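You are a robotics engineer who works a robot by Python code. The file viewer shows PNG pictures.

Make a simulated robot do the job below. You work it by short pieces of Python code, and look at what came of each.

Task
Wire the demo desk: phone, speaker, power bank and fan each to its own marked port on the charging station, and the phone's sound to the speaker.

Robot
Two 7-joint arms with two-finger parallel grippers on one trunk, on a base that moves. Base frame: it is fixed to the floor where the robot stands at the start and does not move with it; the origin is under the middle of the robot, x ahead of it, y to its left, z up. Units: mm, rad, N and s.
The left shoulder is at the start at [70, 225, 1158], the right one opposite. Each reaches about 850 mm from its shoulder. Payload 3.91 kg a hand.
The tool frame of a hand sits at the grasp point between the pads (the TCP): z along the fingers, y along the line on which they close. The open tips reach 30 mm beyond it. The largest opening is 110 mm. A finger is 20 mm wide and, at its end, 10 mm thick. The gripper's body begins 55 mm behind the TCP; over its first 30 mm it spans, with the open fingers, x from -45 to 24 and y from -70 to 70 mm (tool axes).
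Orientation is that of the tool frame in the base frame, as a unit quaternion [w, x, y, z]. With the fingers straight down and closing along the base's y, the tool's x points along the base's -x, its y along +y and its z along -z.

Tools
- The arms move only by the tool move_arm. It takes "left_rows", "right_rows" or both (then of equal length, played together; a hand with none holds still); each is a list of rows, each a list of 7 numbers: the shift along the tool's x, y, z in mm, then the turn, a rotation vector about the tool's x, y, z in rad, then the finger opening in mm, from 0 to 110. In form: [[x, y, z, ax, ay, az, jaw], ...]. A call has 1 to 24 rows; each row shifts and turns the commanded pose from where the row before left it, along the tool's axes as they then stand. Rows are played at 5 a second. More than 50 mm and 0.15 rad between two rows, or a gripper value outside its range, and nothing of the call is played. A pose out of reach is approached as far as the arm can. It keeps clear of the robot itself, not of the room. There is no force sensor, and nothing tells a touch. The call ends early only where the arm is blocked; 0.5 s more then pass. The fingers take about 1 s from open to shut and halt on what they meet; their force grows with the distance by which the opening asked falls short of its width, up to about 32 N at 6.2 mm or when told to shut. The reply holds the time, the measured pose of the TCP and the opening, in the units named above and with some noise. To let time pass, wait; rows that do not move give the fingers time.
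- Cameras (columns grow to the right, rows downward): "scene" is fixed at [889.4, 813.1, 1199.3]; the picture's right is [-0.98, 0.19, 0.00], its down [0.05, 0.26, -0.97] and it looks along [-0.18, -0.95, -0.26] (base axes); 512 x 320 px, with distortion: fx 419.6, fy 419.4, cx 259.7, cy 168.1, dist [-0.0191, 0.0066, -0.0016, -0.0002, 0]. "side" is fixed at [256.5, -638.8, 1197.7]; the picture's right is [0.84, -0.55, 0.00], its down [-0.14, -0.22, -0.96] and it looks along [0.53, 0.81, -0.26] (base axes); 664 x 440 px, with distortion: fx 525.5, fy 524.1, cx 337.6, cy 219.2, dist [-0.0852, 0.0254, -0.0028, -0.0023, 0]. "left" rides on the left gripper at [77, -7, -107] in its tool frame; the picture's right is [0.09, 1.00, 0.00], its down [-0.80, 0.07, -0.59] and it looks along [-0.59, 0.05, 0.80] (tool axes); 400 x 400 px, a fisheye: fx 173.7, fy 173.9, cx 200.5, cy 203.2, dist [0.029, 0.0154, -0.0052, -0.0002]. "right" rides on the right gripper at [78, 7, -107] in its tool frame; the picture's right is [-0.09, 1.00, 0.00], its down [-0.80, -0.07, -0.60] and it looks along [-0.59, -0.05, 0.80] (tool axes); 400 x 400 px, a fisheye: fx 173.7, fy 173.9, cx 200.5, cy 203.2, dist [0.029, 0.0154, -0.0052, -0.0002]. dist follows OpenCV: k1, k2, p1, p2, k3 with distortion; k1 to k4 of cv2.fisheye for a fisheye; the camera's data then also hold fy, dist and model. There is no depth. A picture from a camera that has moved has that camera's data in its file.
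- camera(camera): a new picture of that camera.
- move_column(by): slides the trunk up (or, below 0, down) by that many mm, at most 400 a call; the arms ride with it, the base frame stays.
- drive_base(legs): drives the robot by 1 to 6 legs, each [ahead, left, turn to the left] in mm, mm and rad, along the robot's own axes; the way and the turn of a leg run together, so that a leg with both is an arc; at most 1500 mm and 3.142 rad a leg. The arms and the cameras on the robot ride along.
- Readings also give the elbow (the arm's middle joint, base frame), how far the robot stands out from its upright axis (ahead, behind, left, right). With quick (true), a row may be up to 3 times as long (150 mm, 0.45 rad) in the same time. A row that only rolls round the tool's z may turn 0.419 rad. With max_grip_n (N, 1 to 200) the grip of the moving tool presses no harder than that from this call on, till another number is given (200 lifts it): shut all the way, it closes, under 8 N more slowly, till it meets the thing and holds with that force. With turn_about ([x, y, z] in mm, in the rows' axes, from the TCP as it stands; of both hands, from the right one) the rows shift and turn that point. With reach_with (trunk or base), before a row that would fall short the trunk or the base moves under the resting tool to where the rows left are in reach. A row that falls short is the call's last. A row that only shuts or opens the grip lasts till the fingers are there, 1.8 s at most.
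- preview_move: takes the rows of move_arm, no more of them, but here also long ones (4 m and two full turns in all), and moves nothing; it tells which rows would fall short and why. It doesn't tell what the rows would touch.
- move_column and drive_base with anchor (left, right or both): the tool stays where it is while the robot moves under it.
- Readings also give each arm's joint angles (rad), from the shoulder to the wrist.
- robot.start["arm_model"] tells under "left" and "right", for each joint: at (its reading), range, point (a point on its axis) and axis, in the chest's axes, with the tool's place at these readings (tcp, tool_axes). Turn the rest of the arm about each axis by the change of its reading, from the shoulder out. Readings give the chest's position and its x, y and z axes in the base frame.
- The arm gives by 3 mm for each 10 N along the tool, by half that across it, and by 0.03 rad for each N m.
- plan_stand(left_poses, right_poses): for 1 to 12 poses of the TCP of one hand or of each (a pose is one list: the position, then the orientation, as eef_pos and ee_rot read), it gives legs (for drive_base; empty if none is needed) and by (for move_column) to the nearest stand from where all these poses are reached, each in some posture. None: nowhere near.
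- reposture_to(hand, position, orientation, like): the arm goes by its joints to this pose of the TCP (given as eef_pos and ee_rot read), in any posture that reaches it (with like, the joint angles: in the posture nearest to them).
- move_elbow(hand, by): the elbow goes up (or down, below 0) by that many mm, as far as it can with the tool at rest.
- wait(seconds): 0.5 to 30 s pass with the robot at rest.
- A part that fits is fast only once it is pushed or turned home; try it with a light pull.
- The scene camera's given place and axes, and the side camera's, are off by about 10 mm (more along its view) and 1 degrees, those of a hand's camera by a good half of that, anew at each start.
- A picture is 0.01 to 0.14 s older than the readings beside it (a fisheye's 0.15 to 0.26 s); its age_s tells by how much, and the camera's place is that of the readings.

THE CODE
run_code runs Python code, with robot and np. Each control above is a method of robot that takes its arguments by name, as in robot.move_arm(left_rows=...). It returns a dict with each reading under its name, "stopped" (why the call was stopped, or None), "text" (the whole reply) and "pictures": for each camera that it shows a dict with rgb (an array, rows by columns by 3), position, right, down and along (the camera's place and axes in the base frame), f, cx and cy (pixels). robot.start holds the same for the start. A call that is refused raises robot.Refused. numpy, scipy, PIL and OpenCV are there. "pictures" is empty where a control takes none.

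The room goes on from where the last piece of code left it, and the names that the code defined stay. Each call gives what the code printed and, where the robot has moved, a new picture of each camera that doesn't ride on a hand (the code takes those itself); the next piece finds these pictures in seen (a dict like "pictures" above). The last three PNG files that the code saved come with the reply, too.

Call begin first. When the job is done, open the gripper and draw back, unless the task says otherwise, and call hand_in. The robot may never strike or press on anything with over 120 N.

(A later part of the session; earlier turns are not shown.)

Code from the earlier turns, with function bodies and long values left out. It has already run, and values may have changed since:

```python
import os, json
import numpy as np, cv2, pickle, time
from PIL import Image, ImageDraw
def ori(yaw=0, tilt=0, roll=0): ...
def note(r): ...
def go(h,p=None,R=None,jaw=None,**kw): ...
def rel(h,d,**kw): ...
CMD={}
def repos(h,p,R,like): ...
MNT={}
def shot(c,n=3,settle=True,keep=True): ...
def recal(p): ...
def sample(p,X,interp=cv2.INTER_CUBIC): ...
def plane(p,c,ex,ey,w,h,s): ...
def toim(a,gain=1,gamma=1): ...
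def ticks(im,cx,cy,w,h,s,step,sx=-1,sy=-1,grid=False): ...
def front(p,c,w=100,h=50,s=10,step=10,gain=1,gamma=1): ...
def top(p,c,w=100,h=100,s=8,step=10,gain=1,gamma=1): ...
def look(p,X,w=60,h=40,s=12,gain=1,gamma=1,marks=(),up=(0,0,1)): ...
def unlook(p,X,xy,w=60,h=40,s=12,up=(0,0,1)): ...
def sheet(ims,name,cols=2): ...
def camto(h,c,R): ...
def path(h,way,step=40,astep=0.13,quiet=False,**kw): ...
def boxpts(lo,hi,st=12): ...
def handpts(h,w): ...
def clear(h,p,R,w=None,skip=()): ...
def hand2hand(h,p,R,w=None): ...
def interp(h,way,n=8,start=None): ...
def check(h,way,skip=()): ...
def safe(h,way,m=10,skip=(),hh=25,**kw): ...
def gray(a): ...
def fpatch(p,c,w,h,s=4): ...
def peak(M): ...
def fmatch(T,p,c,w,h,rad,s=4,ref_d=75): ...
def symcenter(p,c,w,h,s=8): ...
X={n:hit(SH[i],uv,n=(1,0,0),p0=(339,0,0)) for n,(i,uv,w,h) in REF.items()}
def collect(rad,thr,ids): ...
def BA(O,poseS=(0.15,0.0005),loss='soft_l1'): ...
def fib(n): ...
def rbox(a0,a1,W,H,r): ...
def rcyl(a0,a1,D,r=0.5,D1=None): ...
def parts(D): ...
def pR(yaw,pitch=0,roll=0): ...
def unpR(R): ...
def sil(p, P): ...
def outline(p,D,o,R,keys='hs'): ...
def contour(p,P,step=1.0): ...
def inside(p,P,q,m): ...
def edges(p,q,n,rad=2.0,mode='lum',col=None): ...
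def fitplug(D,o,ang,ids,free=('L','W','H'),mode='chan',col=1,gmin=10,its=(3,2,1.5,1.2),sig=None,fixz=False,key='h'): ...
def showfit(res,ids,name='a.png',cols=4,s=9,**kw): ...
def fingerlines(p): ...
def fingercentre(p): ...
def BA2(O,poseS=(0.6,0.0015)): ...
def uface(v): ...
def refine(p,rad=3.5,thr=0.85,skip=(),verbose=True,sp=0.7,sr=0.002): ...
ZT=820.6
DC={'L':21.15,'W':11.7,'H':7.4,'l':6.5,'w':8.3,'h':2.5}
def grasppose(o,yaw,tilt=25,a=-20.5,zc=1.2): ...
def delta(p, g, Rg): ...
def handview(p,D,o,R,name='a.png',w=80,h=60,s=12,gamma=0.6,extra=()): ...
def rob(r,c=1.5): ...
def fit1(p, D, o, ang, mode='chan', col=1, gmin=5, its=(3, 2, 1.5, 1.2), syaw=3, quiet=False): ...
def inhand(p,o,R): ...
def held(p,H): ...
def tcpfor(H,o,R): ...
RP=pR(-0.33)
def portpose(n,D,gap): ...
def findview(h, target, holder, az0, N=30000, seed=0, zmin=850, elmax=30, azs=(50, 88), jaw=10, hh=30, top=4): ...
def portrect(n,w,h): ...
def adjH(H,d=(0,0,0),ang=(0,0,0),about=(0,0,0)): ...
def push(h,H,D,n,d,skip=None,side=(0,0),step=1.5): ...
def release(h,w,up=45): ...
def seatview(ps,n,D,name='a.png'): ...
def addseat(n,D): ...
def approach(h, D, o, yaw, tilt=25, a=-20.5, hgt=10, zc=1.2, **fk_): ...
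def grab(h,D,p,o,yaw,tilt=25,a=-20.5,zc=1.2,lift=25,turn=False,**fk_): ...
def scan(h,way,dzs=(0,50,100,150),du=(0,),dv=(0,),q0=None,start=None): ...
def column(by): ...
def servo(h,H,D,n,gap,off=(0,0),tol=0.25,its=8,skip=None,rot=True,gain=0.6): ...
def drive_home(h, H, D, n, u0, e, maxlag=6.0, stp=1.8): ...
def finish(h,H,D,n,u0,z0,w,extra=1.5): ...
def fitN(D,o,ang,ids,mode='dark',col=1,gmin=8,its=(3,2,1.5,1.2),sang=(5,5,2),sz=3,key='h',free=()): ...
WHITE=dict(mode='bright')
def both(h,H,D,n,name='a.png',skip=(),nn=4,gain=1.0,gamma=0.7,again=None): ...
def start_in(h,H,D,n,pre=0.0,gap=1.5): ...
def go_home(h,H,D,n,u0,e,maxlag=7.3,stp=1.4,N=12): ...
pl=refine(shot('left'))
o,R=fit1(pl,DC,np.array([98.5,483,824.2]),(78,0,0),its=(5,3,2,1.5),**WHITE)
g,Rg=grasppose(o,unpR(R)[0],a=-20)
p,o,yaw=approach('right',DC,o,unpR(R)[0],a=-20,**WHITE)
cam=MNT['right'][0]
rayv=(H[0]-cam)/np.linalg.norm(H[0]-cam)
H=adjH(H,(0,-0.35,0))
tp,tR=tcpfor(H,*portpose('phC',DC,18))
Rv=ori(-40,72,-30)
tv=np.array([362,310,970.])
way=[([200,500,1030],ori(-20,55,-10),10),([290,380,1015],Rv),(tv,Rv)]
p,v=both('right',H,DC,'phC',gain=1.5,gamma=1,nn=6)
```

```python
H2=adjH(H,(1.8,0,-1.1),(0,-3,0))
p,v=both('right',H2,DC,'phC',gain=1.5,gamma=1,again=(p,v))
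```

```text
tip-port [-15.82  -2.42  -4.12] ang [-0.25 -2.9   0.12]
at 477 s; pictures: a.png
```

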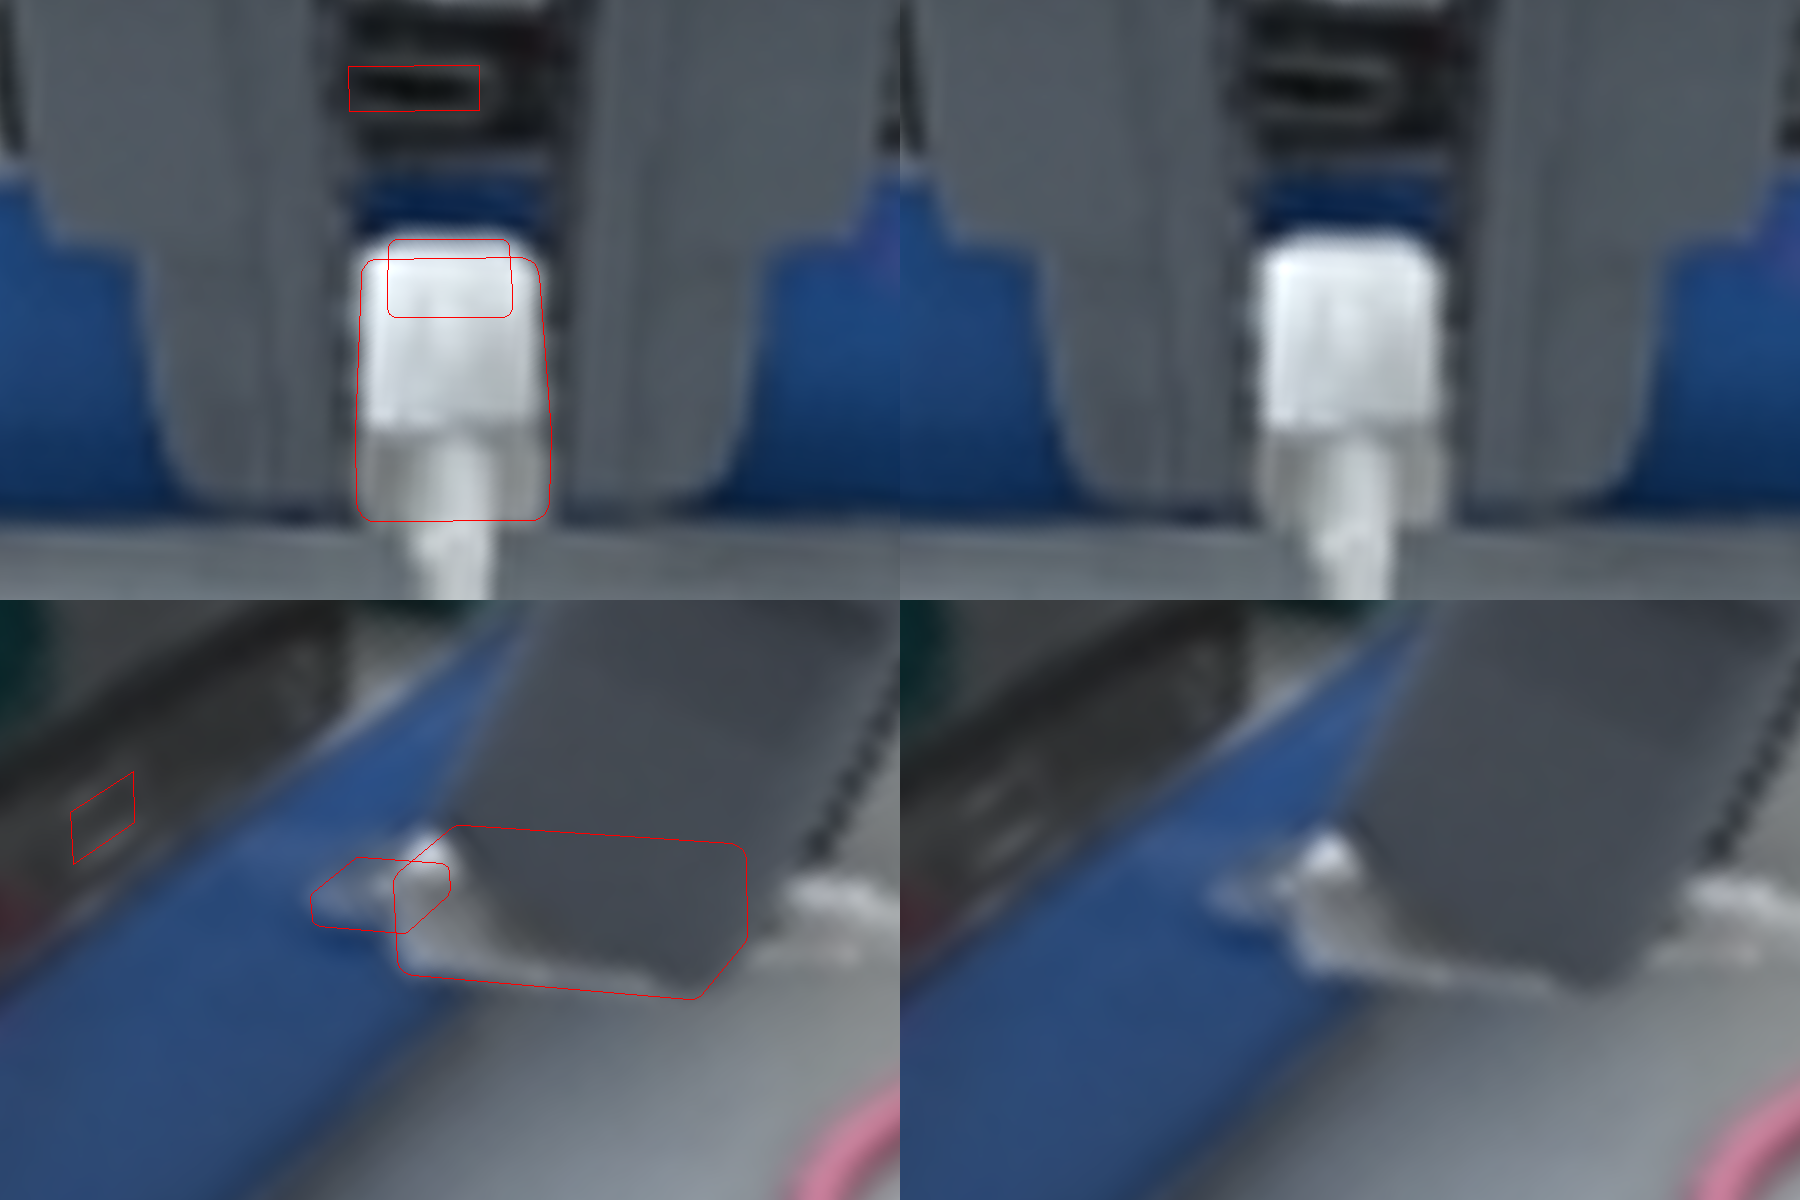

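```python
import inspect
H=adjH(H2,(0,0,0.1),(0,0,0))
e=servo('right',H,DC,'phC',6,tol=0.3)
p,v=both('right',H,DC,'phC',skip=('phC',))
```

```text
tip-port [-15.83  -2.44  -3.99] ang [-0.26 -2.9   0.11] lm 7 cmd [294.03 191.01 892.84]
 tip-port [-6.54  0.12 -0.31] ang [-0.48 -0.1   0.02] lm 8 cmd [301.84 193.01 894.63]
 tip-port [-6.49 -0.03 -0.29] ang [-0.49 -0.1   0.01] lm 8 cmd [302.16 192.93 894.82]
refine 239 d [-0.   -0.4   0.41] [-0.   -0.02 -0.11] {'aux': 0.1, 't5v': 0.13, 'taux': 0.04, 'tSPK': 0.07, 'tPH': 0.07, 'sFAN': 0.09, 'tBANK': 0.03, 'tFAN': 0.01}
refine 240 d [ 0.05 -1.28  0.46] [ 0.02 -0.02 -0.01] {'tSPK': 0.07, 'tPH': 0.03, 'sFAN': 0.1, 'tBANK': 0.03, 'tFAN': 0.02}
tip-port [-6.49 -0.03 -0.28] ang [-0.49 -0.1   0.01]
at 481 s; pictures: scene, side, a.png
```

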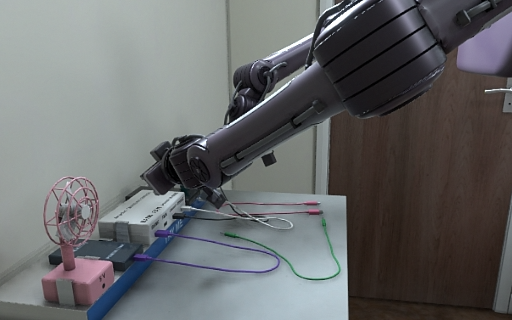

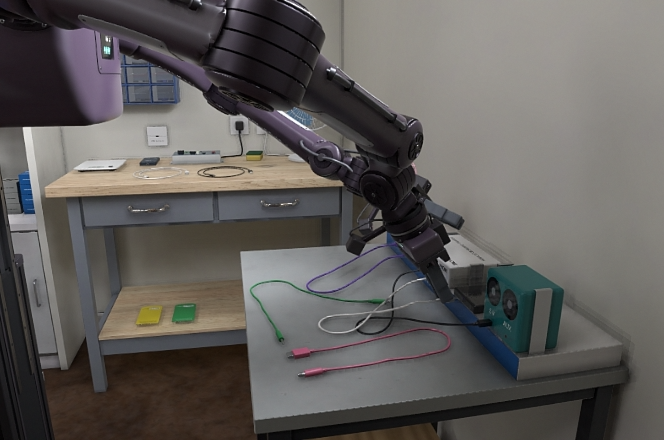

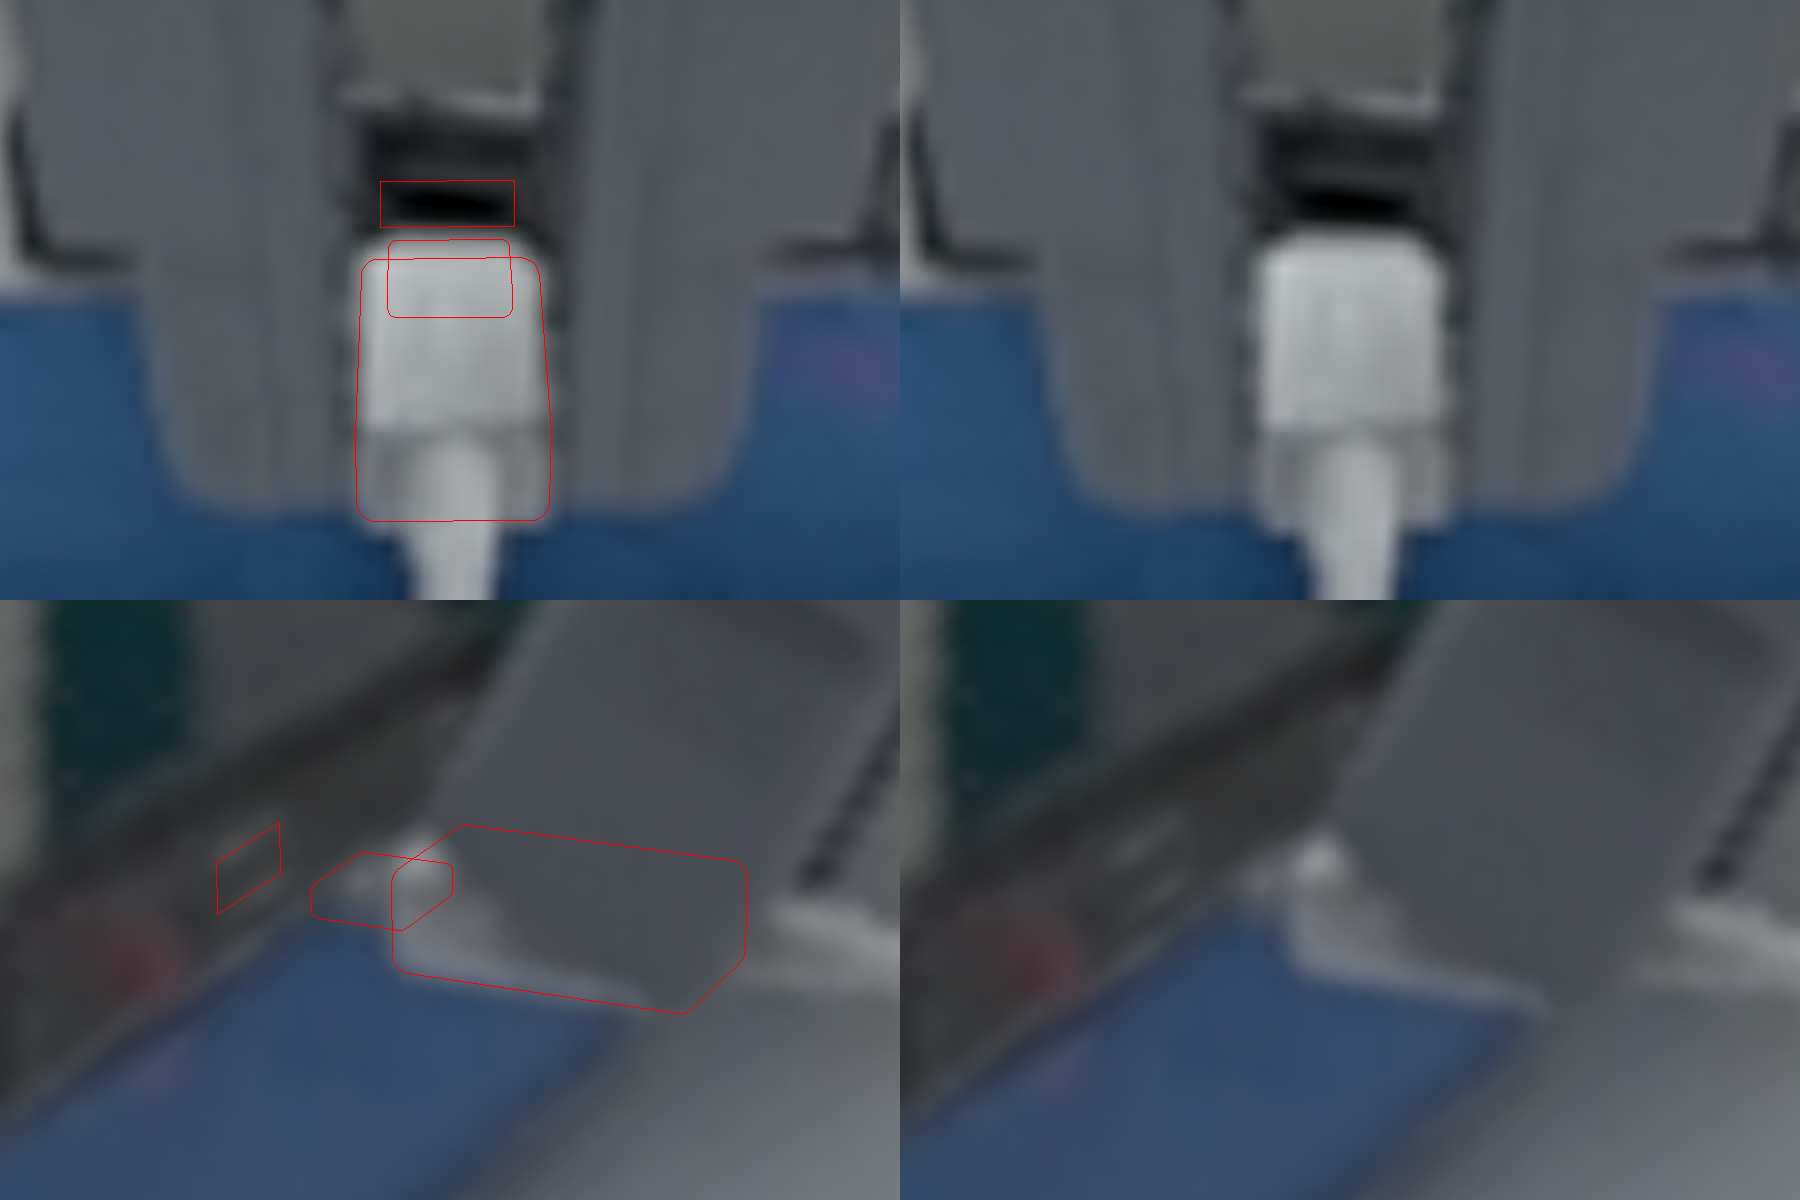

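```python
H=adjH(H,(0.3,0,0.15),(0,0,0))
e,u0,z0=start_in('right',H,DC,'phC',pre=0.2)
p,v=both('right',H,DC,'phC',skip=('phC',))
```

```text
tip-port [-6.21  0.01 -0.15] ang [-0.49 -0.1   0.01] lm 8 cmd [302.16 192.93 894.82]
 tip-port [-1.17 -0.03  0.57] ang [-0.48 -0.18  0.03] lm 8 cmd [306.37 192.9  894.91]
 tip-port [-1.32 -0.01  0.48] ang [-0.48 -0.19  0.03] lm 9 cmd [306.18 192.92 894.57]
 tip-port [-1.29 -0.02  0.49] ang [-0.48 -0.19  0.03] lm 9 cmd [306.07 192.92 894.28]
 tip-port [-2.25  0.84 -0.52] ang [-0.53 -0.19  0.01] lm 8 cmd [305.94 192.94 893.99]
 tip-port [-1.69 -0.25 -0.44] ang [-0.53 -0.1   0.  ] lm 8 cmd [306.39 192.43 894.3 ]
 tip-port [-1.38 -0.41  0.58] ang [-0.51 -0.07  0.01] lm 9 cmd [306.51 192.58 894.57]
 tip-port [-1.34  0.49 -0.43] ang [-0.52 -0.15  0.  ] lm 8 cmd [306.43 192.83 894.22]
 tip-port [-2.13  0.16  0.62] ang [-0.49 -0.18  0.04] lm 9 cmd [306.34 192.53 894.48]
 tip-port [-1.8   0.07 -0.42] ang [-0.49 -0.08  0.03] lm 8 cmd [306.72 192.43 894.1 ]
 tip-port [-0.84 -0.21 -0.41] ang [-0.49 -0.15  0.02] lm 8 cmd [306.89 192.39 894.35]
u0 307.72965364949886 z0 894.7604240820096 lag 1.6653345369377348e-15
refine 252 d [ 0.59  0.07 -0.7 ] [-0.09 -0.02  0.01] {'aux': 0.13, 't5v': 0.09, 'taux': 0.02, 'phJ': 0.04, 'tSPK': 0.05, 'tPH': 0.06, 'sFAN': 0.07, 'tFAN': 0.02}
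refine 253 d [ 0.06 -1.27  0.47] [ 0.02 -0.01 -0.01] {'tSPK': 0.07, 'tPH': 0.02, 'sFAN': 0.09, 'tBANK': 0.03, 'tFAN': 0.03}
tip-port [-0.81 -0.3  -0.49] ang [-0.49 -0.15  0.02]
at 492 s; pictures: scene, side, a.png
```

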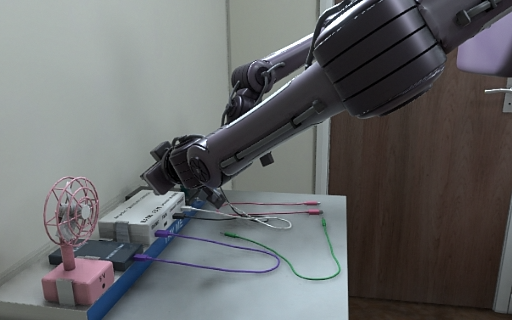

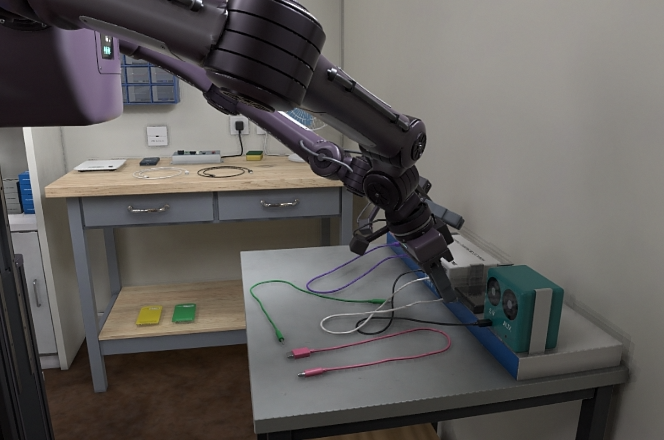

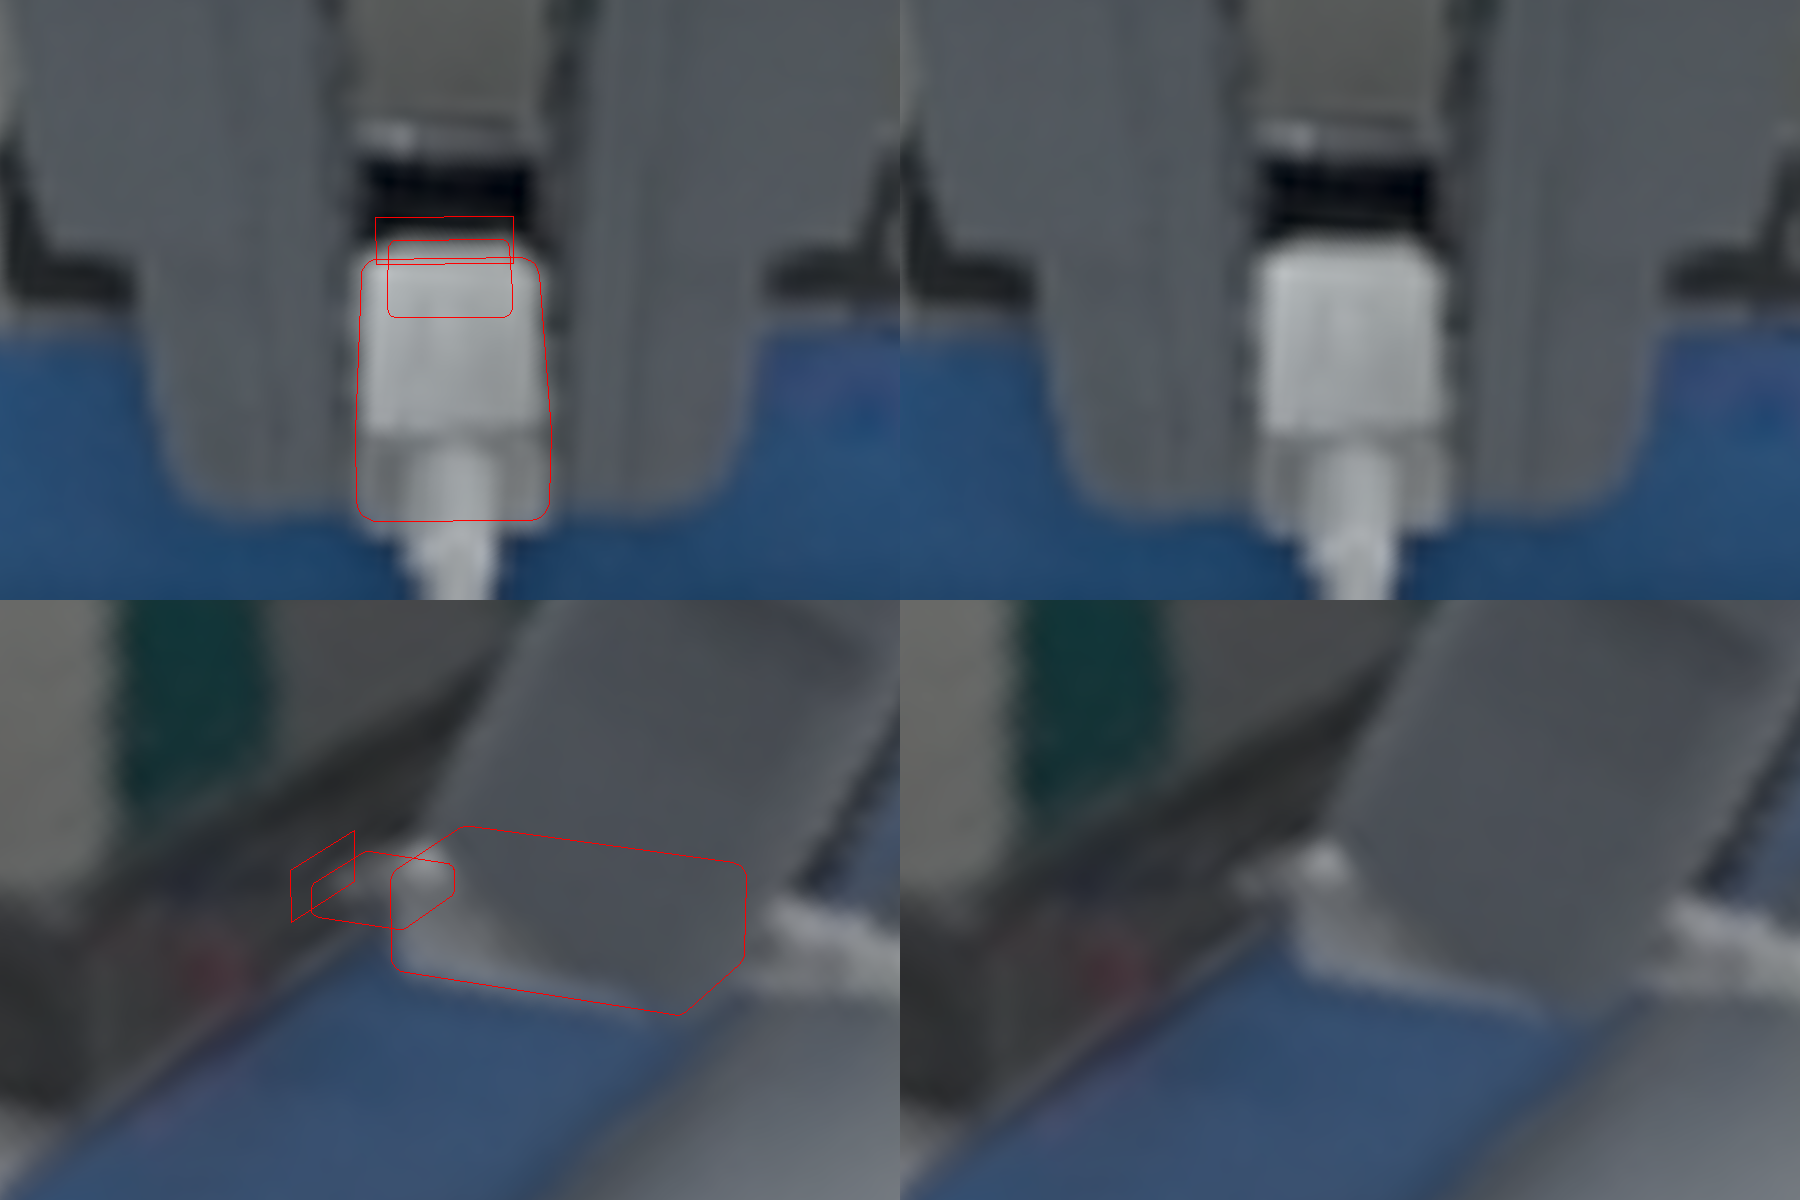

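```python
go('right',np.array([302.2,192.9,894.8]),step=2,quiet=True)
e=push('right',H,DC,'phC',0.0)
for k in range(3):
    e=push('right',H,DC,'phC',1.5,side=(float(np.clip(-0.5*e[1],-.3,.3)),float(np.clip(-0.5*e[2],-.3,.3))))
```

```text
push 0.0 tip-port [-6.04  0.68 -0.43] ang [-0.49 -0.14  0.03] lm 9 cmd [302.2 192.9 894.8] read-cmd [-0.41 -1.28 -2.3 ] w 10.7
 push 1.5 tip-port [-3.85 -0.05  1.21] ang [-0.5  -0.11  0.02] lm 9 cmd [303.7  192.59 895.01] read-cmd [ 0.01 -1.17 -1.21] w 10.7
 push 1.5 tip-port [-2.6   0.42  0.67] ang [-0.5  -0.16  0.02] lm 8 cmd [305.2  192.61 894.71] read-cmd [ 0.07 -1.31 -0.71] w 10.7
 push 1.5 tip-port [-1.16  0.47  0.74] ang [-0.51 -0.12  0.  ] lm 9 cmd [306.7  192.39 894.41] read-cmd [ 0.22 -1.18 -1.51] w 10.7
at 497 s; pictures: scene, side
```

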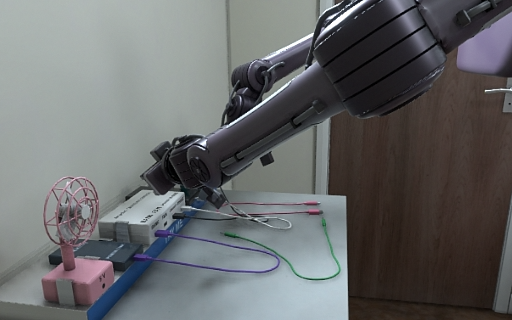

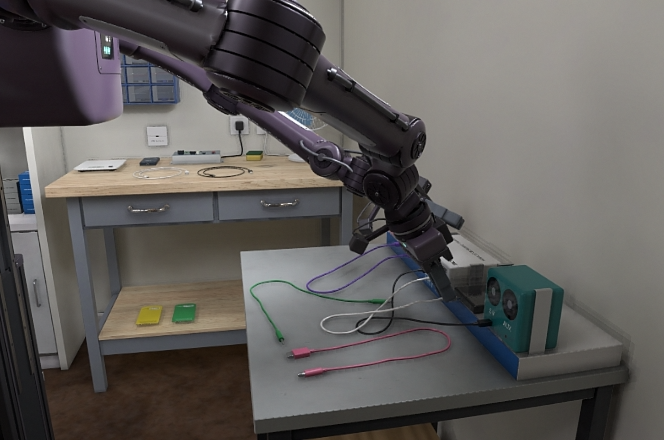

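```python
go('right',np.array([298.0,192.9,894.2]),step=2,quiet=True)
e=push('right',H,DC,'phC',4.2,step=4)
e=push('right',H,DC,'phC',4.0,step=4)
```

```text
push 4.2 tip-port [-5.4   0.66  0.65] ang [-0.47 -0.15  0.02] lm 8 cmd [302.2  192.88 894.2 ] read-cmd [ 0.71 -1.89 -0.  ] w 10.7
 push 4.0 tip-port [-2.02  0.43  0.69] ang [-0.51 -0.04  0.02] lm 9 cmd [306.2  192.85 894.2 ] read-cmd [-0.1 -2.3 -0.4] w 10.7
at 500 s; pictures: scene, side
```

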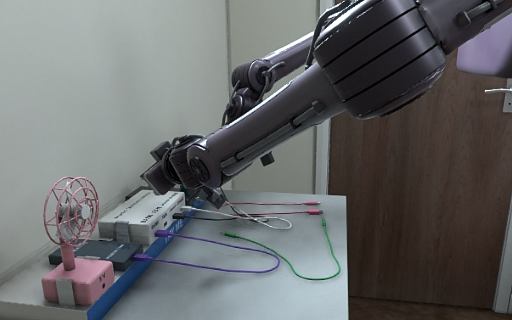

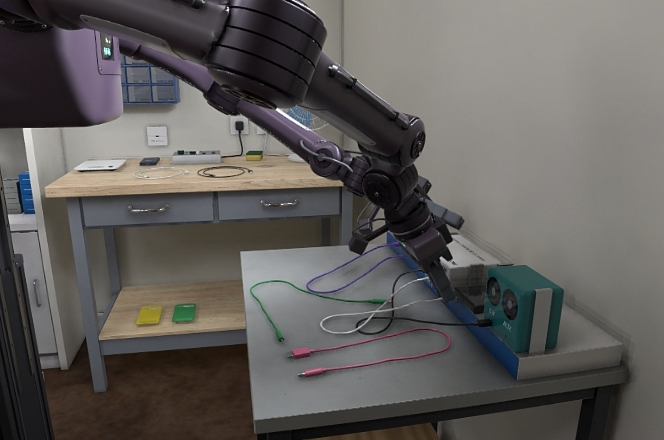

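```python
def servo2(h,H,D,n,gap=1.3,tol=0.28,its=25,gain=0.5):
    for k in range(its):
        p=refine(shot(h,2),skip=(n,),verbose=False); o,R=held(p,H); e=(o+R[:,0]*D['l']-X[n])@RP
        print(' tip-port',e,'lm',len(p['lm']),'cmd',CMD[h][0])
        if -gap-1.0<e[0]<-0.3 and np.abs(e[1:]).max()<tol: return e
        d_=(np.array([-gap,0,0])-e)*gain*np.random.uniform(0.5,1.3,3)
        go(h,CMD[h][0]+RP@d_,step=4,quiet=True)
    return None
e=servo2('right',H,DC,'phC')
print(e)
```

```text
tip-port [-2.01  0.2   0.64] lm 9 cmd [306.2  192.85 894.2 ]
 tip-port [-2.03  0.24  0.6 ] lm 9 cmd [306.45 192.78 894.  ]
 tip-port [-1.45 -0.15 -0.46] lm 8 cmd [306.81 192.71 893.64]
 tip-port [-1.46 -0.19 -0.43] lm 7 cmd [306.86 192.76 893.81]
 tip-port [-1.45 -0.17 -0.42] lm 7 cmd [306.94 192.85 893.96]
 tip-port [-1.43 -0.15 -0.42] lm 8 cmd [307.02 192.94 894.12]
 tip-port [-1.09  0.52 -0.38] lm 8 cmd [307.07 193.02 894.3 ]
 tip-port [-1.1   0.63 -0.34] lm 8 cmd [306.96 192.82 894.51]
 tip-port [-0.79  0.6   0.71] lm 8 cmd [306.9  192.51 894.71]
 tip-port [-1.11 -0.58 -0.24] lm 8 cmd [306.74 192.27 894.3 ]
 tip-port [-1.03 -0.59 -0.21] lm 8 cmd [306.64 192.53 894.37]
 tip-port [-1.72  0.   -0.14] lm 8 cmd [306.56 192.81 894.48]
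[-1.72  0.   -0.14]
at 511 s; pictures: scene, side
```

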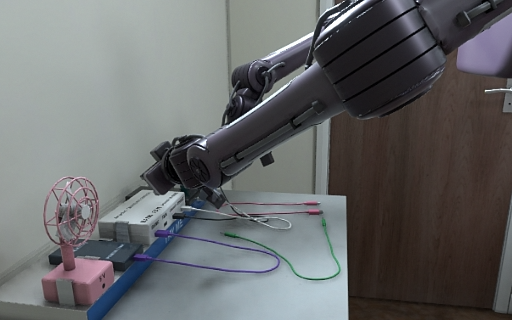

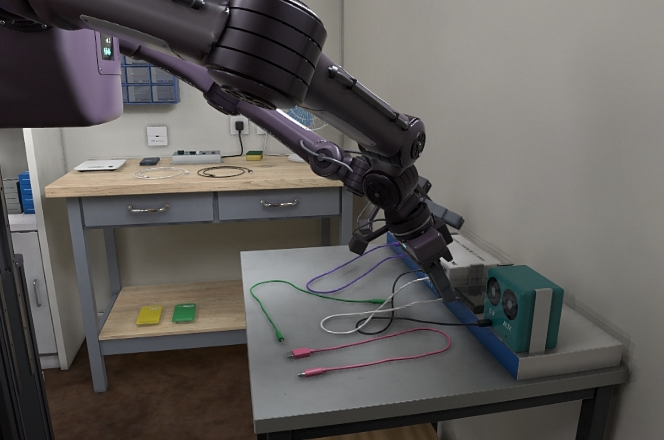

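```python
u0=307.9; z0=894.35
e=push('right',H,DC,'phC',2.0,side=(-0.1,-0.3))
e=push('right',H,DC,'phC',1.5,side=(float(np.clip(-0.5*e[1],-.3,.3)),-0.2-0.3*e[2]))
e=push('right',H,DC,'phC',1.2,side=(float(np.clip(-0.5*e[1],-.3,.3)),-0.2-0.3*e[2]))
print('lag',CMD['right'][0][0]-u0-e[0])
```

```text
push 2.0 tip-port [ 0.04 -0.01 -0.43] ang [-0.47 -0.2   0.03] lm 8 cmd [308.56 192.7  894.18] read-cmd [-1.1  -2.03 -0.78] w 10.7
 push 1.5 tip-port [ 0.6   0.12 -0.41] ang [-0.52 -0.19 -0.  ] lm 8 cmd [310.06 192.7  894.11] read-cmd [-2.06 -2.03 -0.71] w 10.7
 push 1.2 tip-port [ 1.4   0.2  -0.39] ang [-0.5  -0.38 -0.01] lm 8 cmd [311.26 192.63 894.03] read-cmd [-1.37 -0.77 -2.03] w 10.7
lag 1.9614326241836246
at 514 s; pictures: scene, side
```

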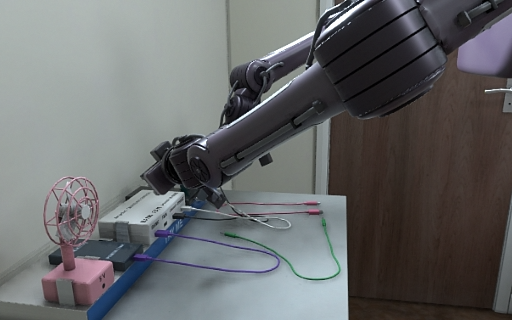

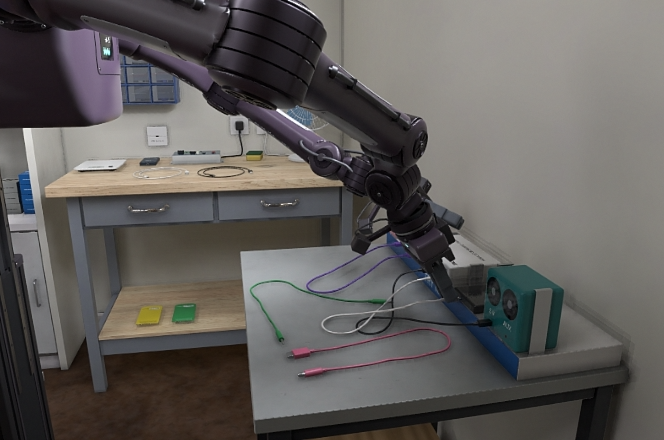

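```python
e=go_home('right',H,DC,'phC',u0,e)
p,v=both('right',H,DC,'phC',skip=('phC',))
```

```text
push 1.4 tip-port [ 1.69  0.22 -0.42] ang [-0.37 -0.48  0.04] lm 8 cmd [312.66 192.54 893.78] read-cmd [-2.42 -0.75 -1.68] w 10.7
   lag 3.07
 push 1.4 tip-port [ 2.18  0.21 -0.43] ang [-0.39 -0.46  0.02] lm 8 cmd [314.06 192.45 893.53] read-cmd [-3.89 -1.01 -1.73] w 10.7
   lag 3.98
 push 1.4 tip-port [ 3.01  0.22 -0.44] ang [-0.36 -0.47 -0.04] lm 8 cmd [315.46 192.36 893.28] read-cmd [-3.59 -0.33  0.22] w 10.7
   lag 4.55
 push 1.4 tip-port [ 3.25  0.22 -0.43] ang [-0.35 -0.53 -0.08] lm 8 cmd [316.86 192.26 893.03] read-cmd [-4.71 -0.12  0.47] w 10.7
   lag 5.71
right t 517.8 pos [311.81 190.59 893.  ] ori [-0.24 27.51 -0.14] w 10.7 | err [-6.45 -1.57  0.22] [-0.03  0.47  0.16] q [ 1.24  0.43 -1.71  1.22 -0.83 -0.51  2.22]
 push 1.4 tip-port [ 3.73  0.23 -0.45] ang [-0.24 -0.56 -0.05] lm 8 cmd [318.26 192.16 892.78] read-cmd [-6.36 -1.53  0.22] w 10.7
   lag 6.63
 push 1.4 tip-port [ 7.36  0.15 -0.61] ang [-0.36 -0.66 -0.07] lm 8 cmd [319.66 192.06 892.78] read-cmd [-3.4  -0.74 -1.18] w 10.7
   lag 4.4
refine 281 d [-1.03  0.76  0.6 ] [-0.09 -0.01 -0.08] {'aux': 0.12, 't5v': 0.09, 'taux': 0.02, 'phJ': 0.15, 'tSPK': 0.08, 'tPH': 0.01, 'sFAN': 0.07, 'tFAN': 0.04}
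refine 282 d [ 0.35 -0.6  -0.98] [ 0.04 -0.03 -0.02] {'tSPK': 0.07, 'tPH': 0.04, 'sFAN': 0.08, 'tBANK': 0.01, 'tFAN': 0.02}
tip-port [ 7.36  0.15 -0.62] ang [-0.36 -0.65 -0.07]
at 520 s; pictures: scene, side, a.png
```

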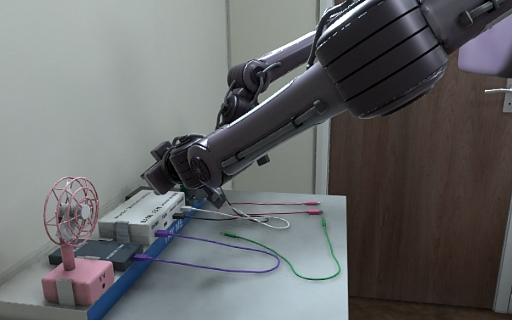

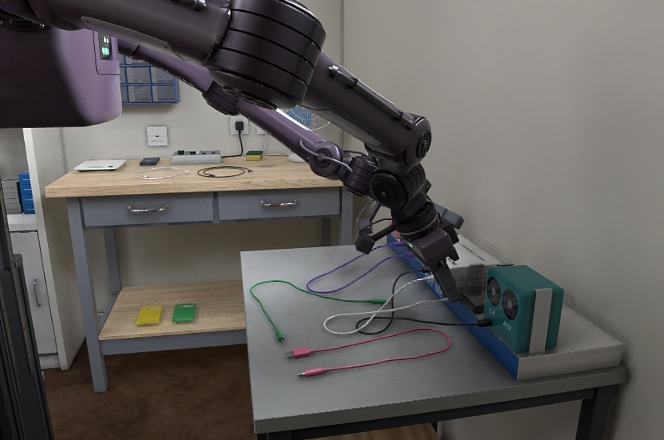

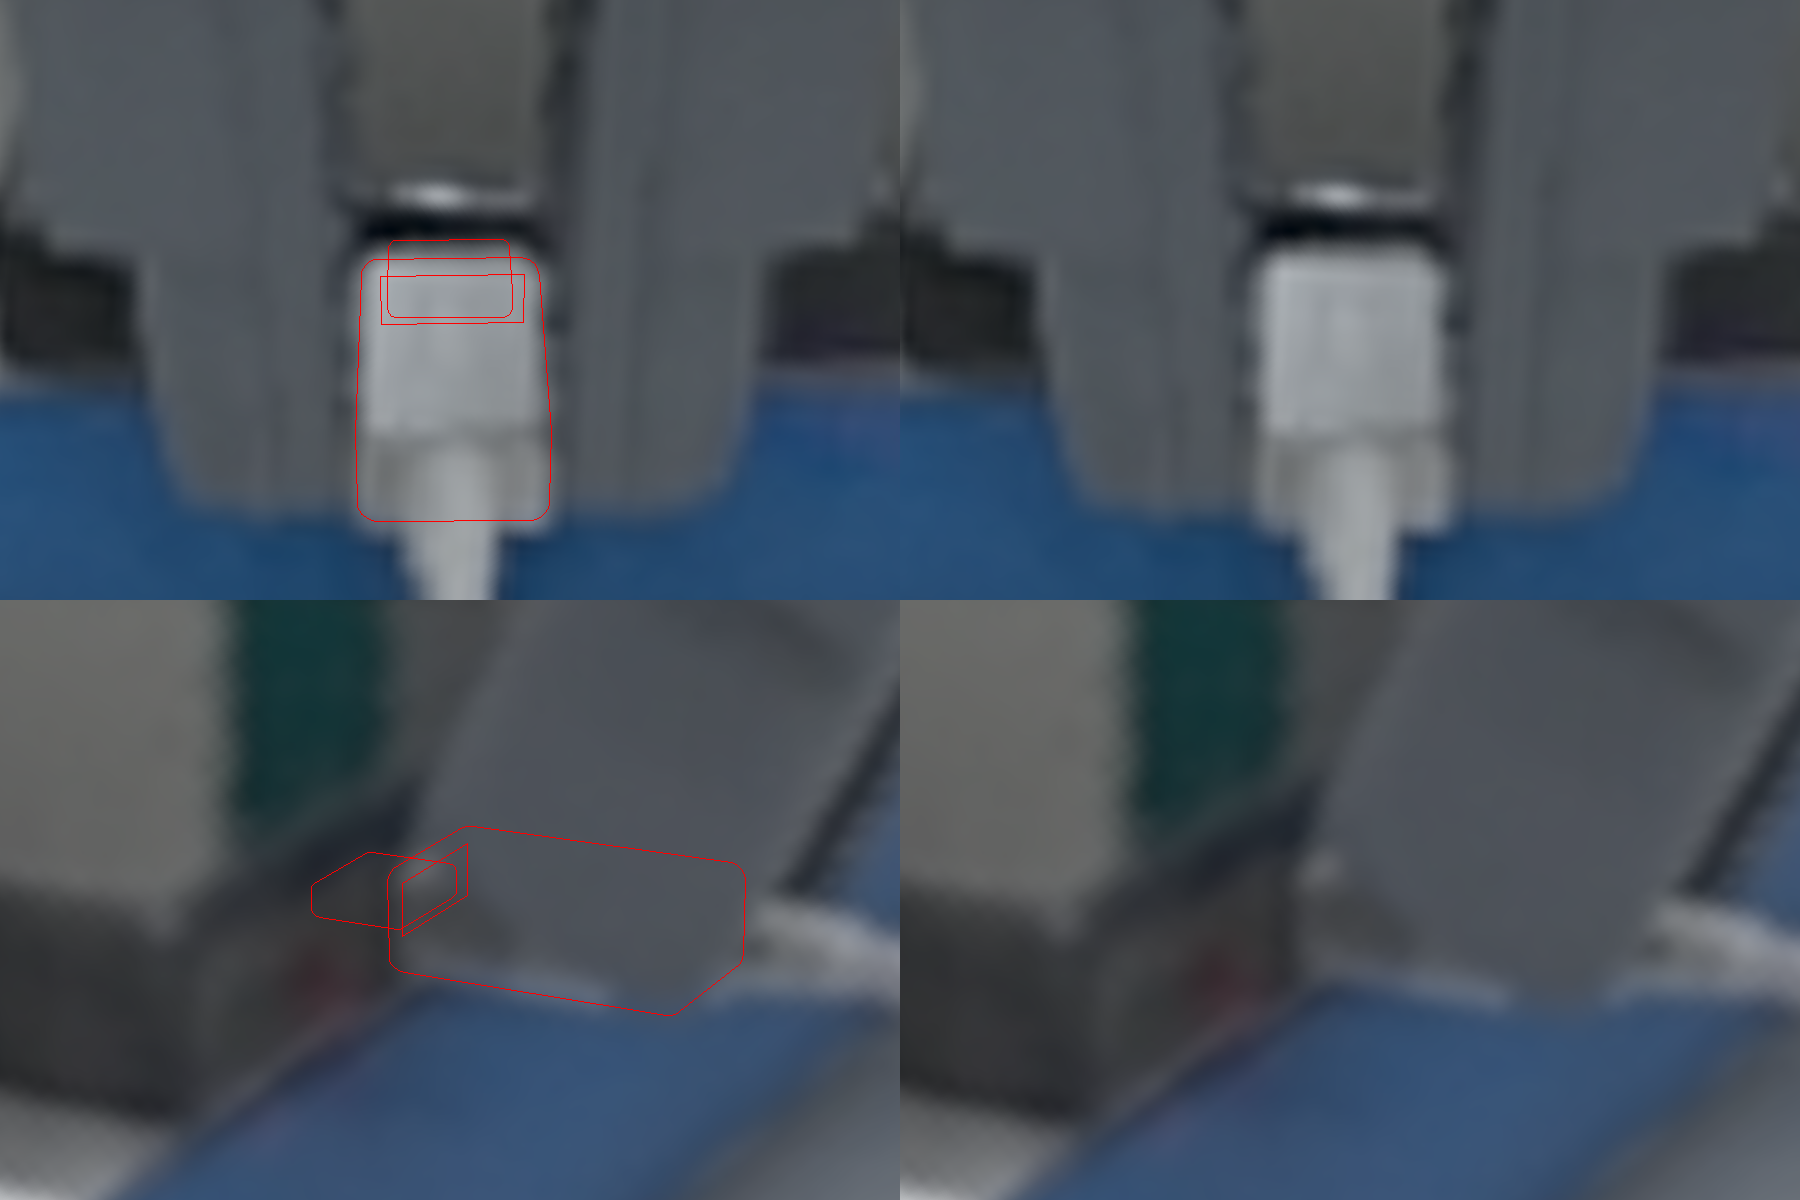

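```python
p,v=finish('right',H,DC,'phC',u0+0.5,z0-0.7,23)
```

```text
push 1.5 tip-port [ 7.37  0.14 -0.63] ang [-0.29 -0.8  -0.03] lm 8 cmd [321.16 192.05 892.78] read-cmd [-4.77 -0.79 -1.18] w 10.7
 push -5.391577766891942 tip-port [ 7.39  0.15 -0.55] ang [-0.39 -0.18  0.04] lm 8 cmd [315.77 192.08 893.65] read-cmd [ 0.31 -0.84 -2.35] w 10.7
 push -1.8 tip-port [ 7.41  0.17 -0.53] ang [-0.5   0.05  0.1 ] lm 9 cmd [313.97 192.09 893.95] read-cmd [ 1.98 -0.8  -2.75] w 10.7
after pull 0.05
refine 286 d [-0.19 -0.53 -0.81] [-0.06  0.02 -0.06] {'aux': 0.22, 't5v': 0.07, 'taux': 0.02, 'phJ': 0.13, 'sFAN': 0.08, 'tBANK': 0.05, 'tFAN': 0.09}
refine 287 d [ 0.41 -0.61 -0.98] [ 0.03 -0.04 -0.02] {'tSPK': 0.08, 'tPH': 0.03, 'sFAN': 0.07, 'tBANK': 0.01, 'tFAN': 0.02}
at 527 s; pictures: scene, side, a.png
```

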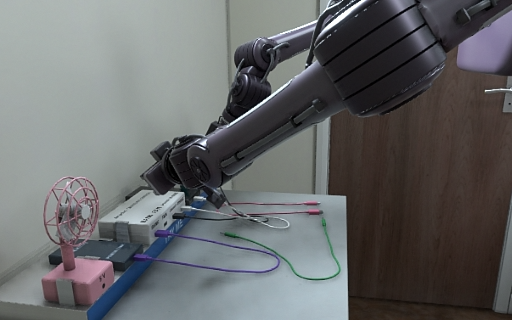

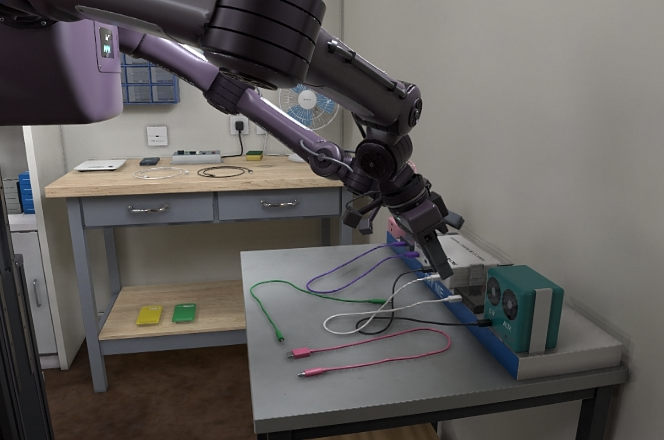

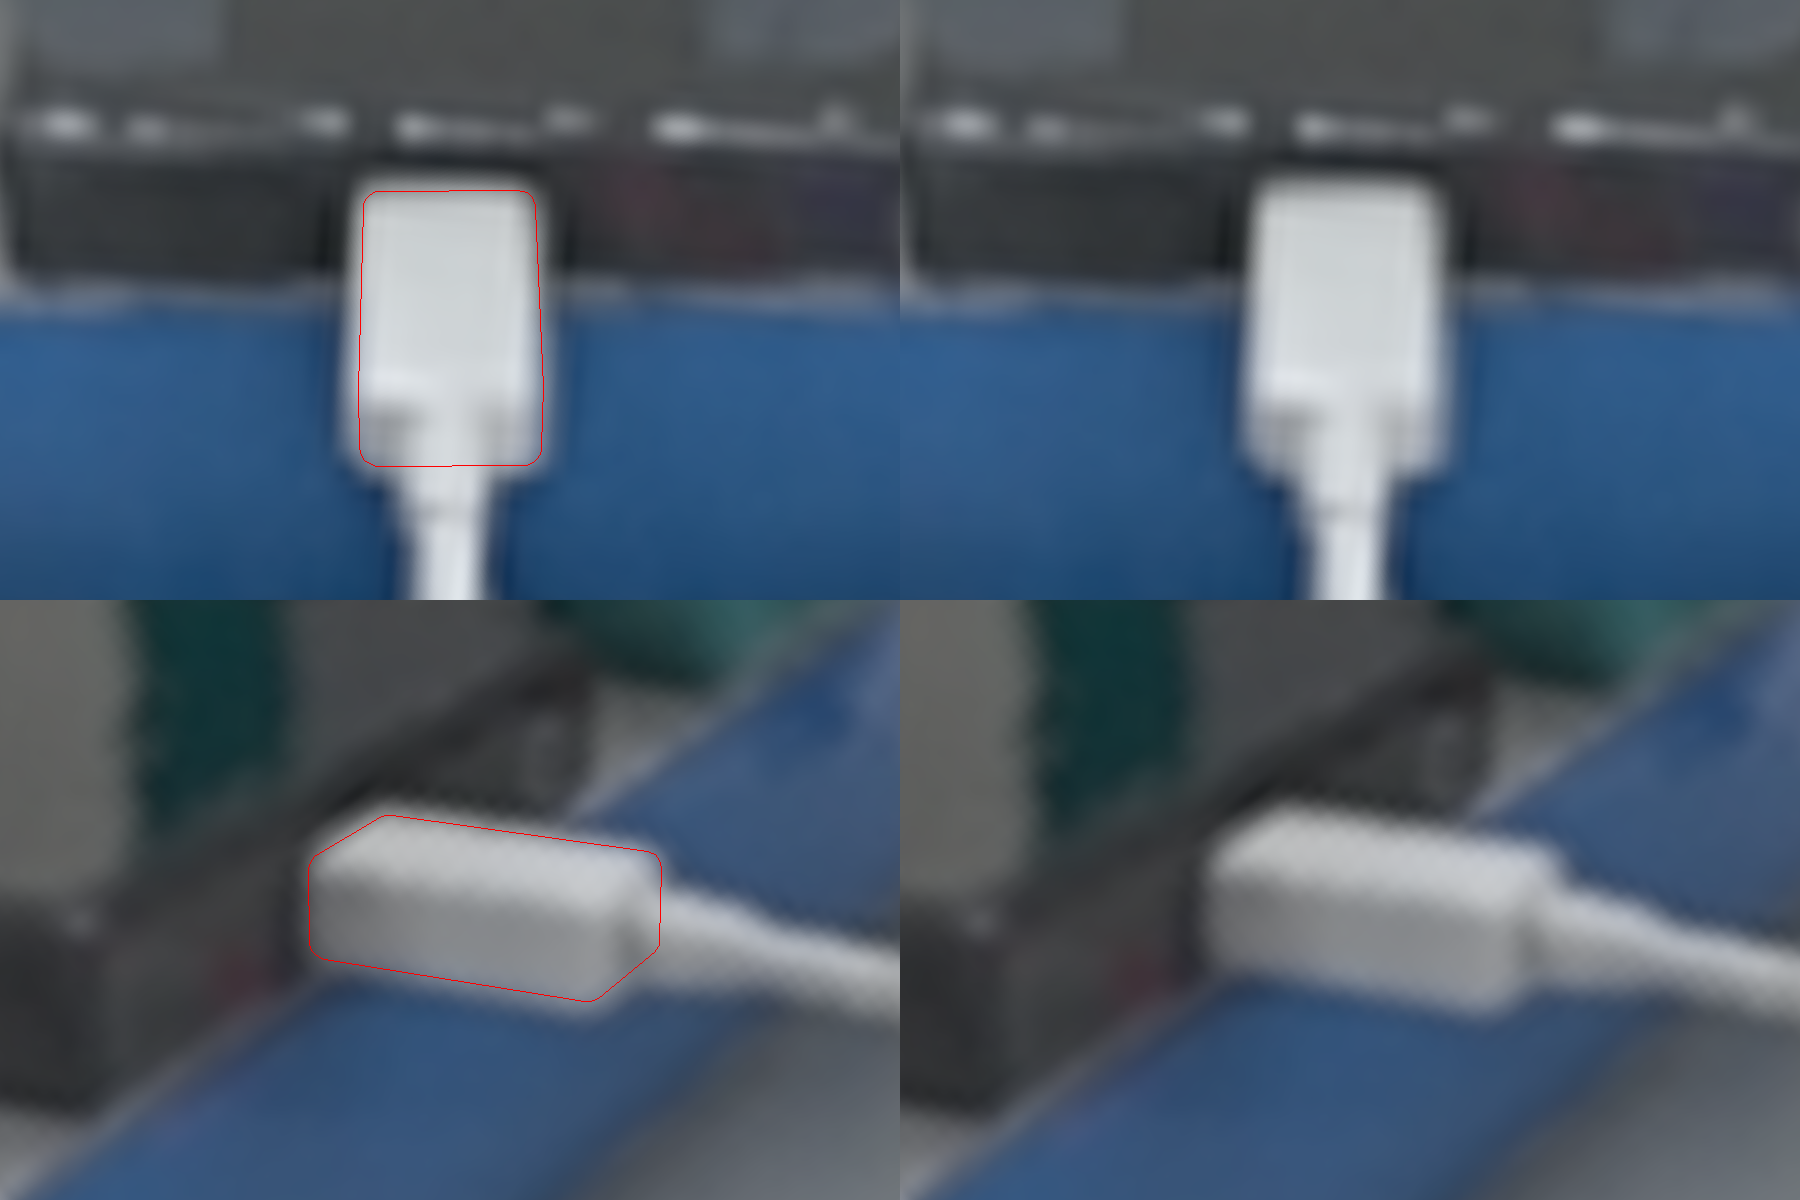

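```python
safe('left',[([290,380,1015],ori(-35,68,-25)),([200,500,1030],ori(-20,55,-10)),([150,600,1060],ori(0,30))],quiet=True)
safe('right',[([260,200,980],ori(0,20)),([200,220,1010],ori(0,5))],quiet=True)
p=refine(shot('right',3))
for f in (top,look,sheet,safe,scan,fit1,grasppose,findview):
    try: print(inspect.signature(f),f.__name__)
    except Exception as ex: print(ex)
im=top(p,[190,270,ZT+3],w=620,h=400,s=2.6,step=50); sheet([im],'a.png')
```

```text
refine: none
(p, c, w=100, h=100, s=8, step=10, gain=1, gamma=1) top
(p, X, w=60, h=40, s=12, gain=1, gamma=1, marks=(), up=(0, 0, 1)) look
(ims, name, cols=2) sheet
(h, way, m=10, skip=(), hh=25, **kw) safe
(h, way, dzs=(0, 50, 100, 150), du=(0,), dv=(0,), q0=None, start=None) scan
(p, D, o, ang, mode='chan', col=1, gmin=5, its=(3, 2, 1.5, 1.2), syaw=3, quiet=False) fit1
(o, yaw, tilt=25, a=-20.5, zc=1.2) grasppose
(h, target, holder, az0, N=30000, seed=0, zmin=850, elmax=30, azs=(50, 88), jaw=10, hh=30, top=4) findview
at 533 s; pictures: scene, side
```

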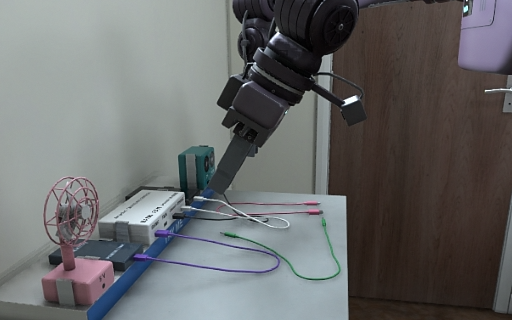

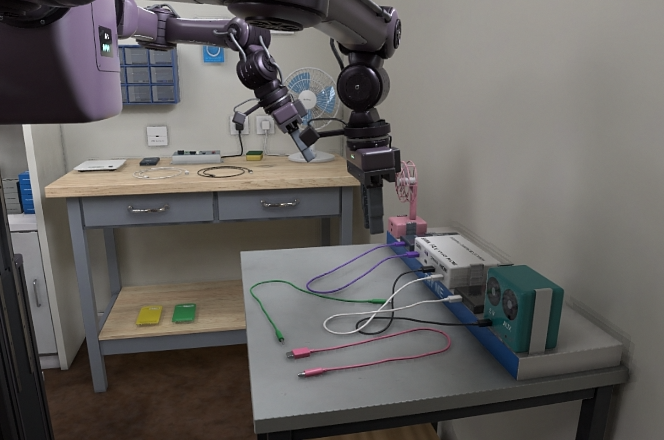

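```python
print(type(im), getattr(im,'size',None), getattr(im,'shape',None))
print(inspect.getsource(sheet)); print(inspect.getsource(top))
import os; print(os.getcwd(), os.listdir('.'))
im.save('b.png')
```

```text
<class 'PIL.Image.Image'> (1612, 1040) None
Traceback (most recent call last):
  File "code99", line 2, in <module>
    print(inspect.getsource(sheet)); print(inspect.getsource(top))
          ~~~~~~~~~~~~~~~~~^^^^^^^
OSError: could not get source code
at 533 s; pictures: none, as the robot has not moved
```

```python
im.save('b.png')
import os; print(os.getcwd(), os.listdir('.'))
```

```text
/workdir/runs/start0 ['now.json', '.link', '.new', 'a.png', '.mark', 'scene.png', '.shown', 'printed.txt', 'left.png', 'pics', 'side.png', 'b.png', 'right.png']
at 533 s; pictures: b.png
```

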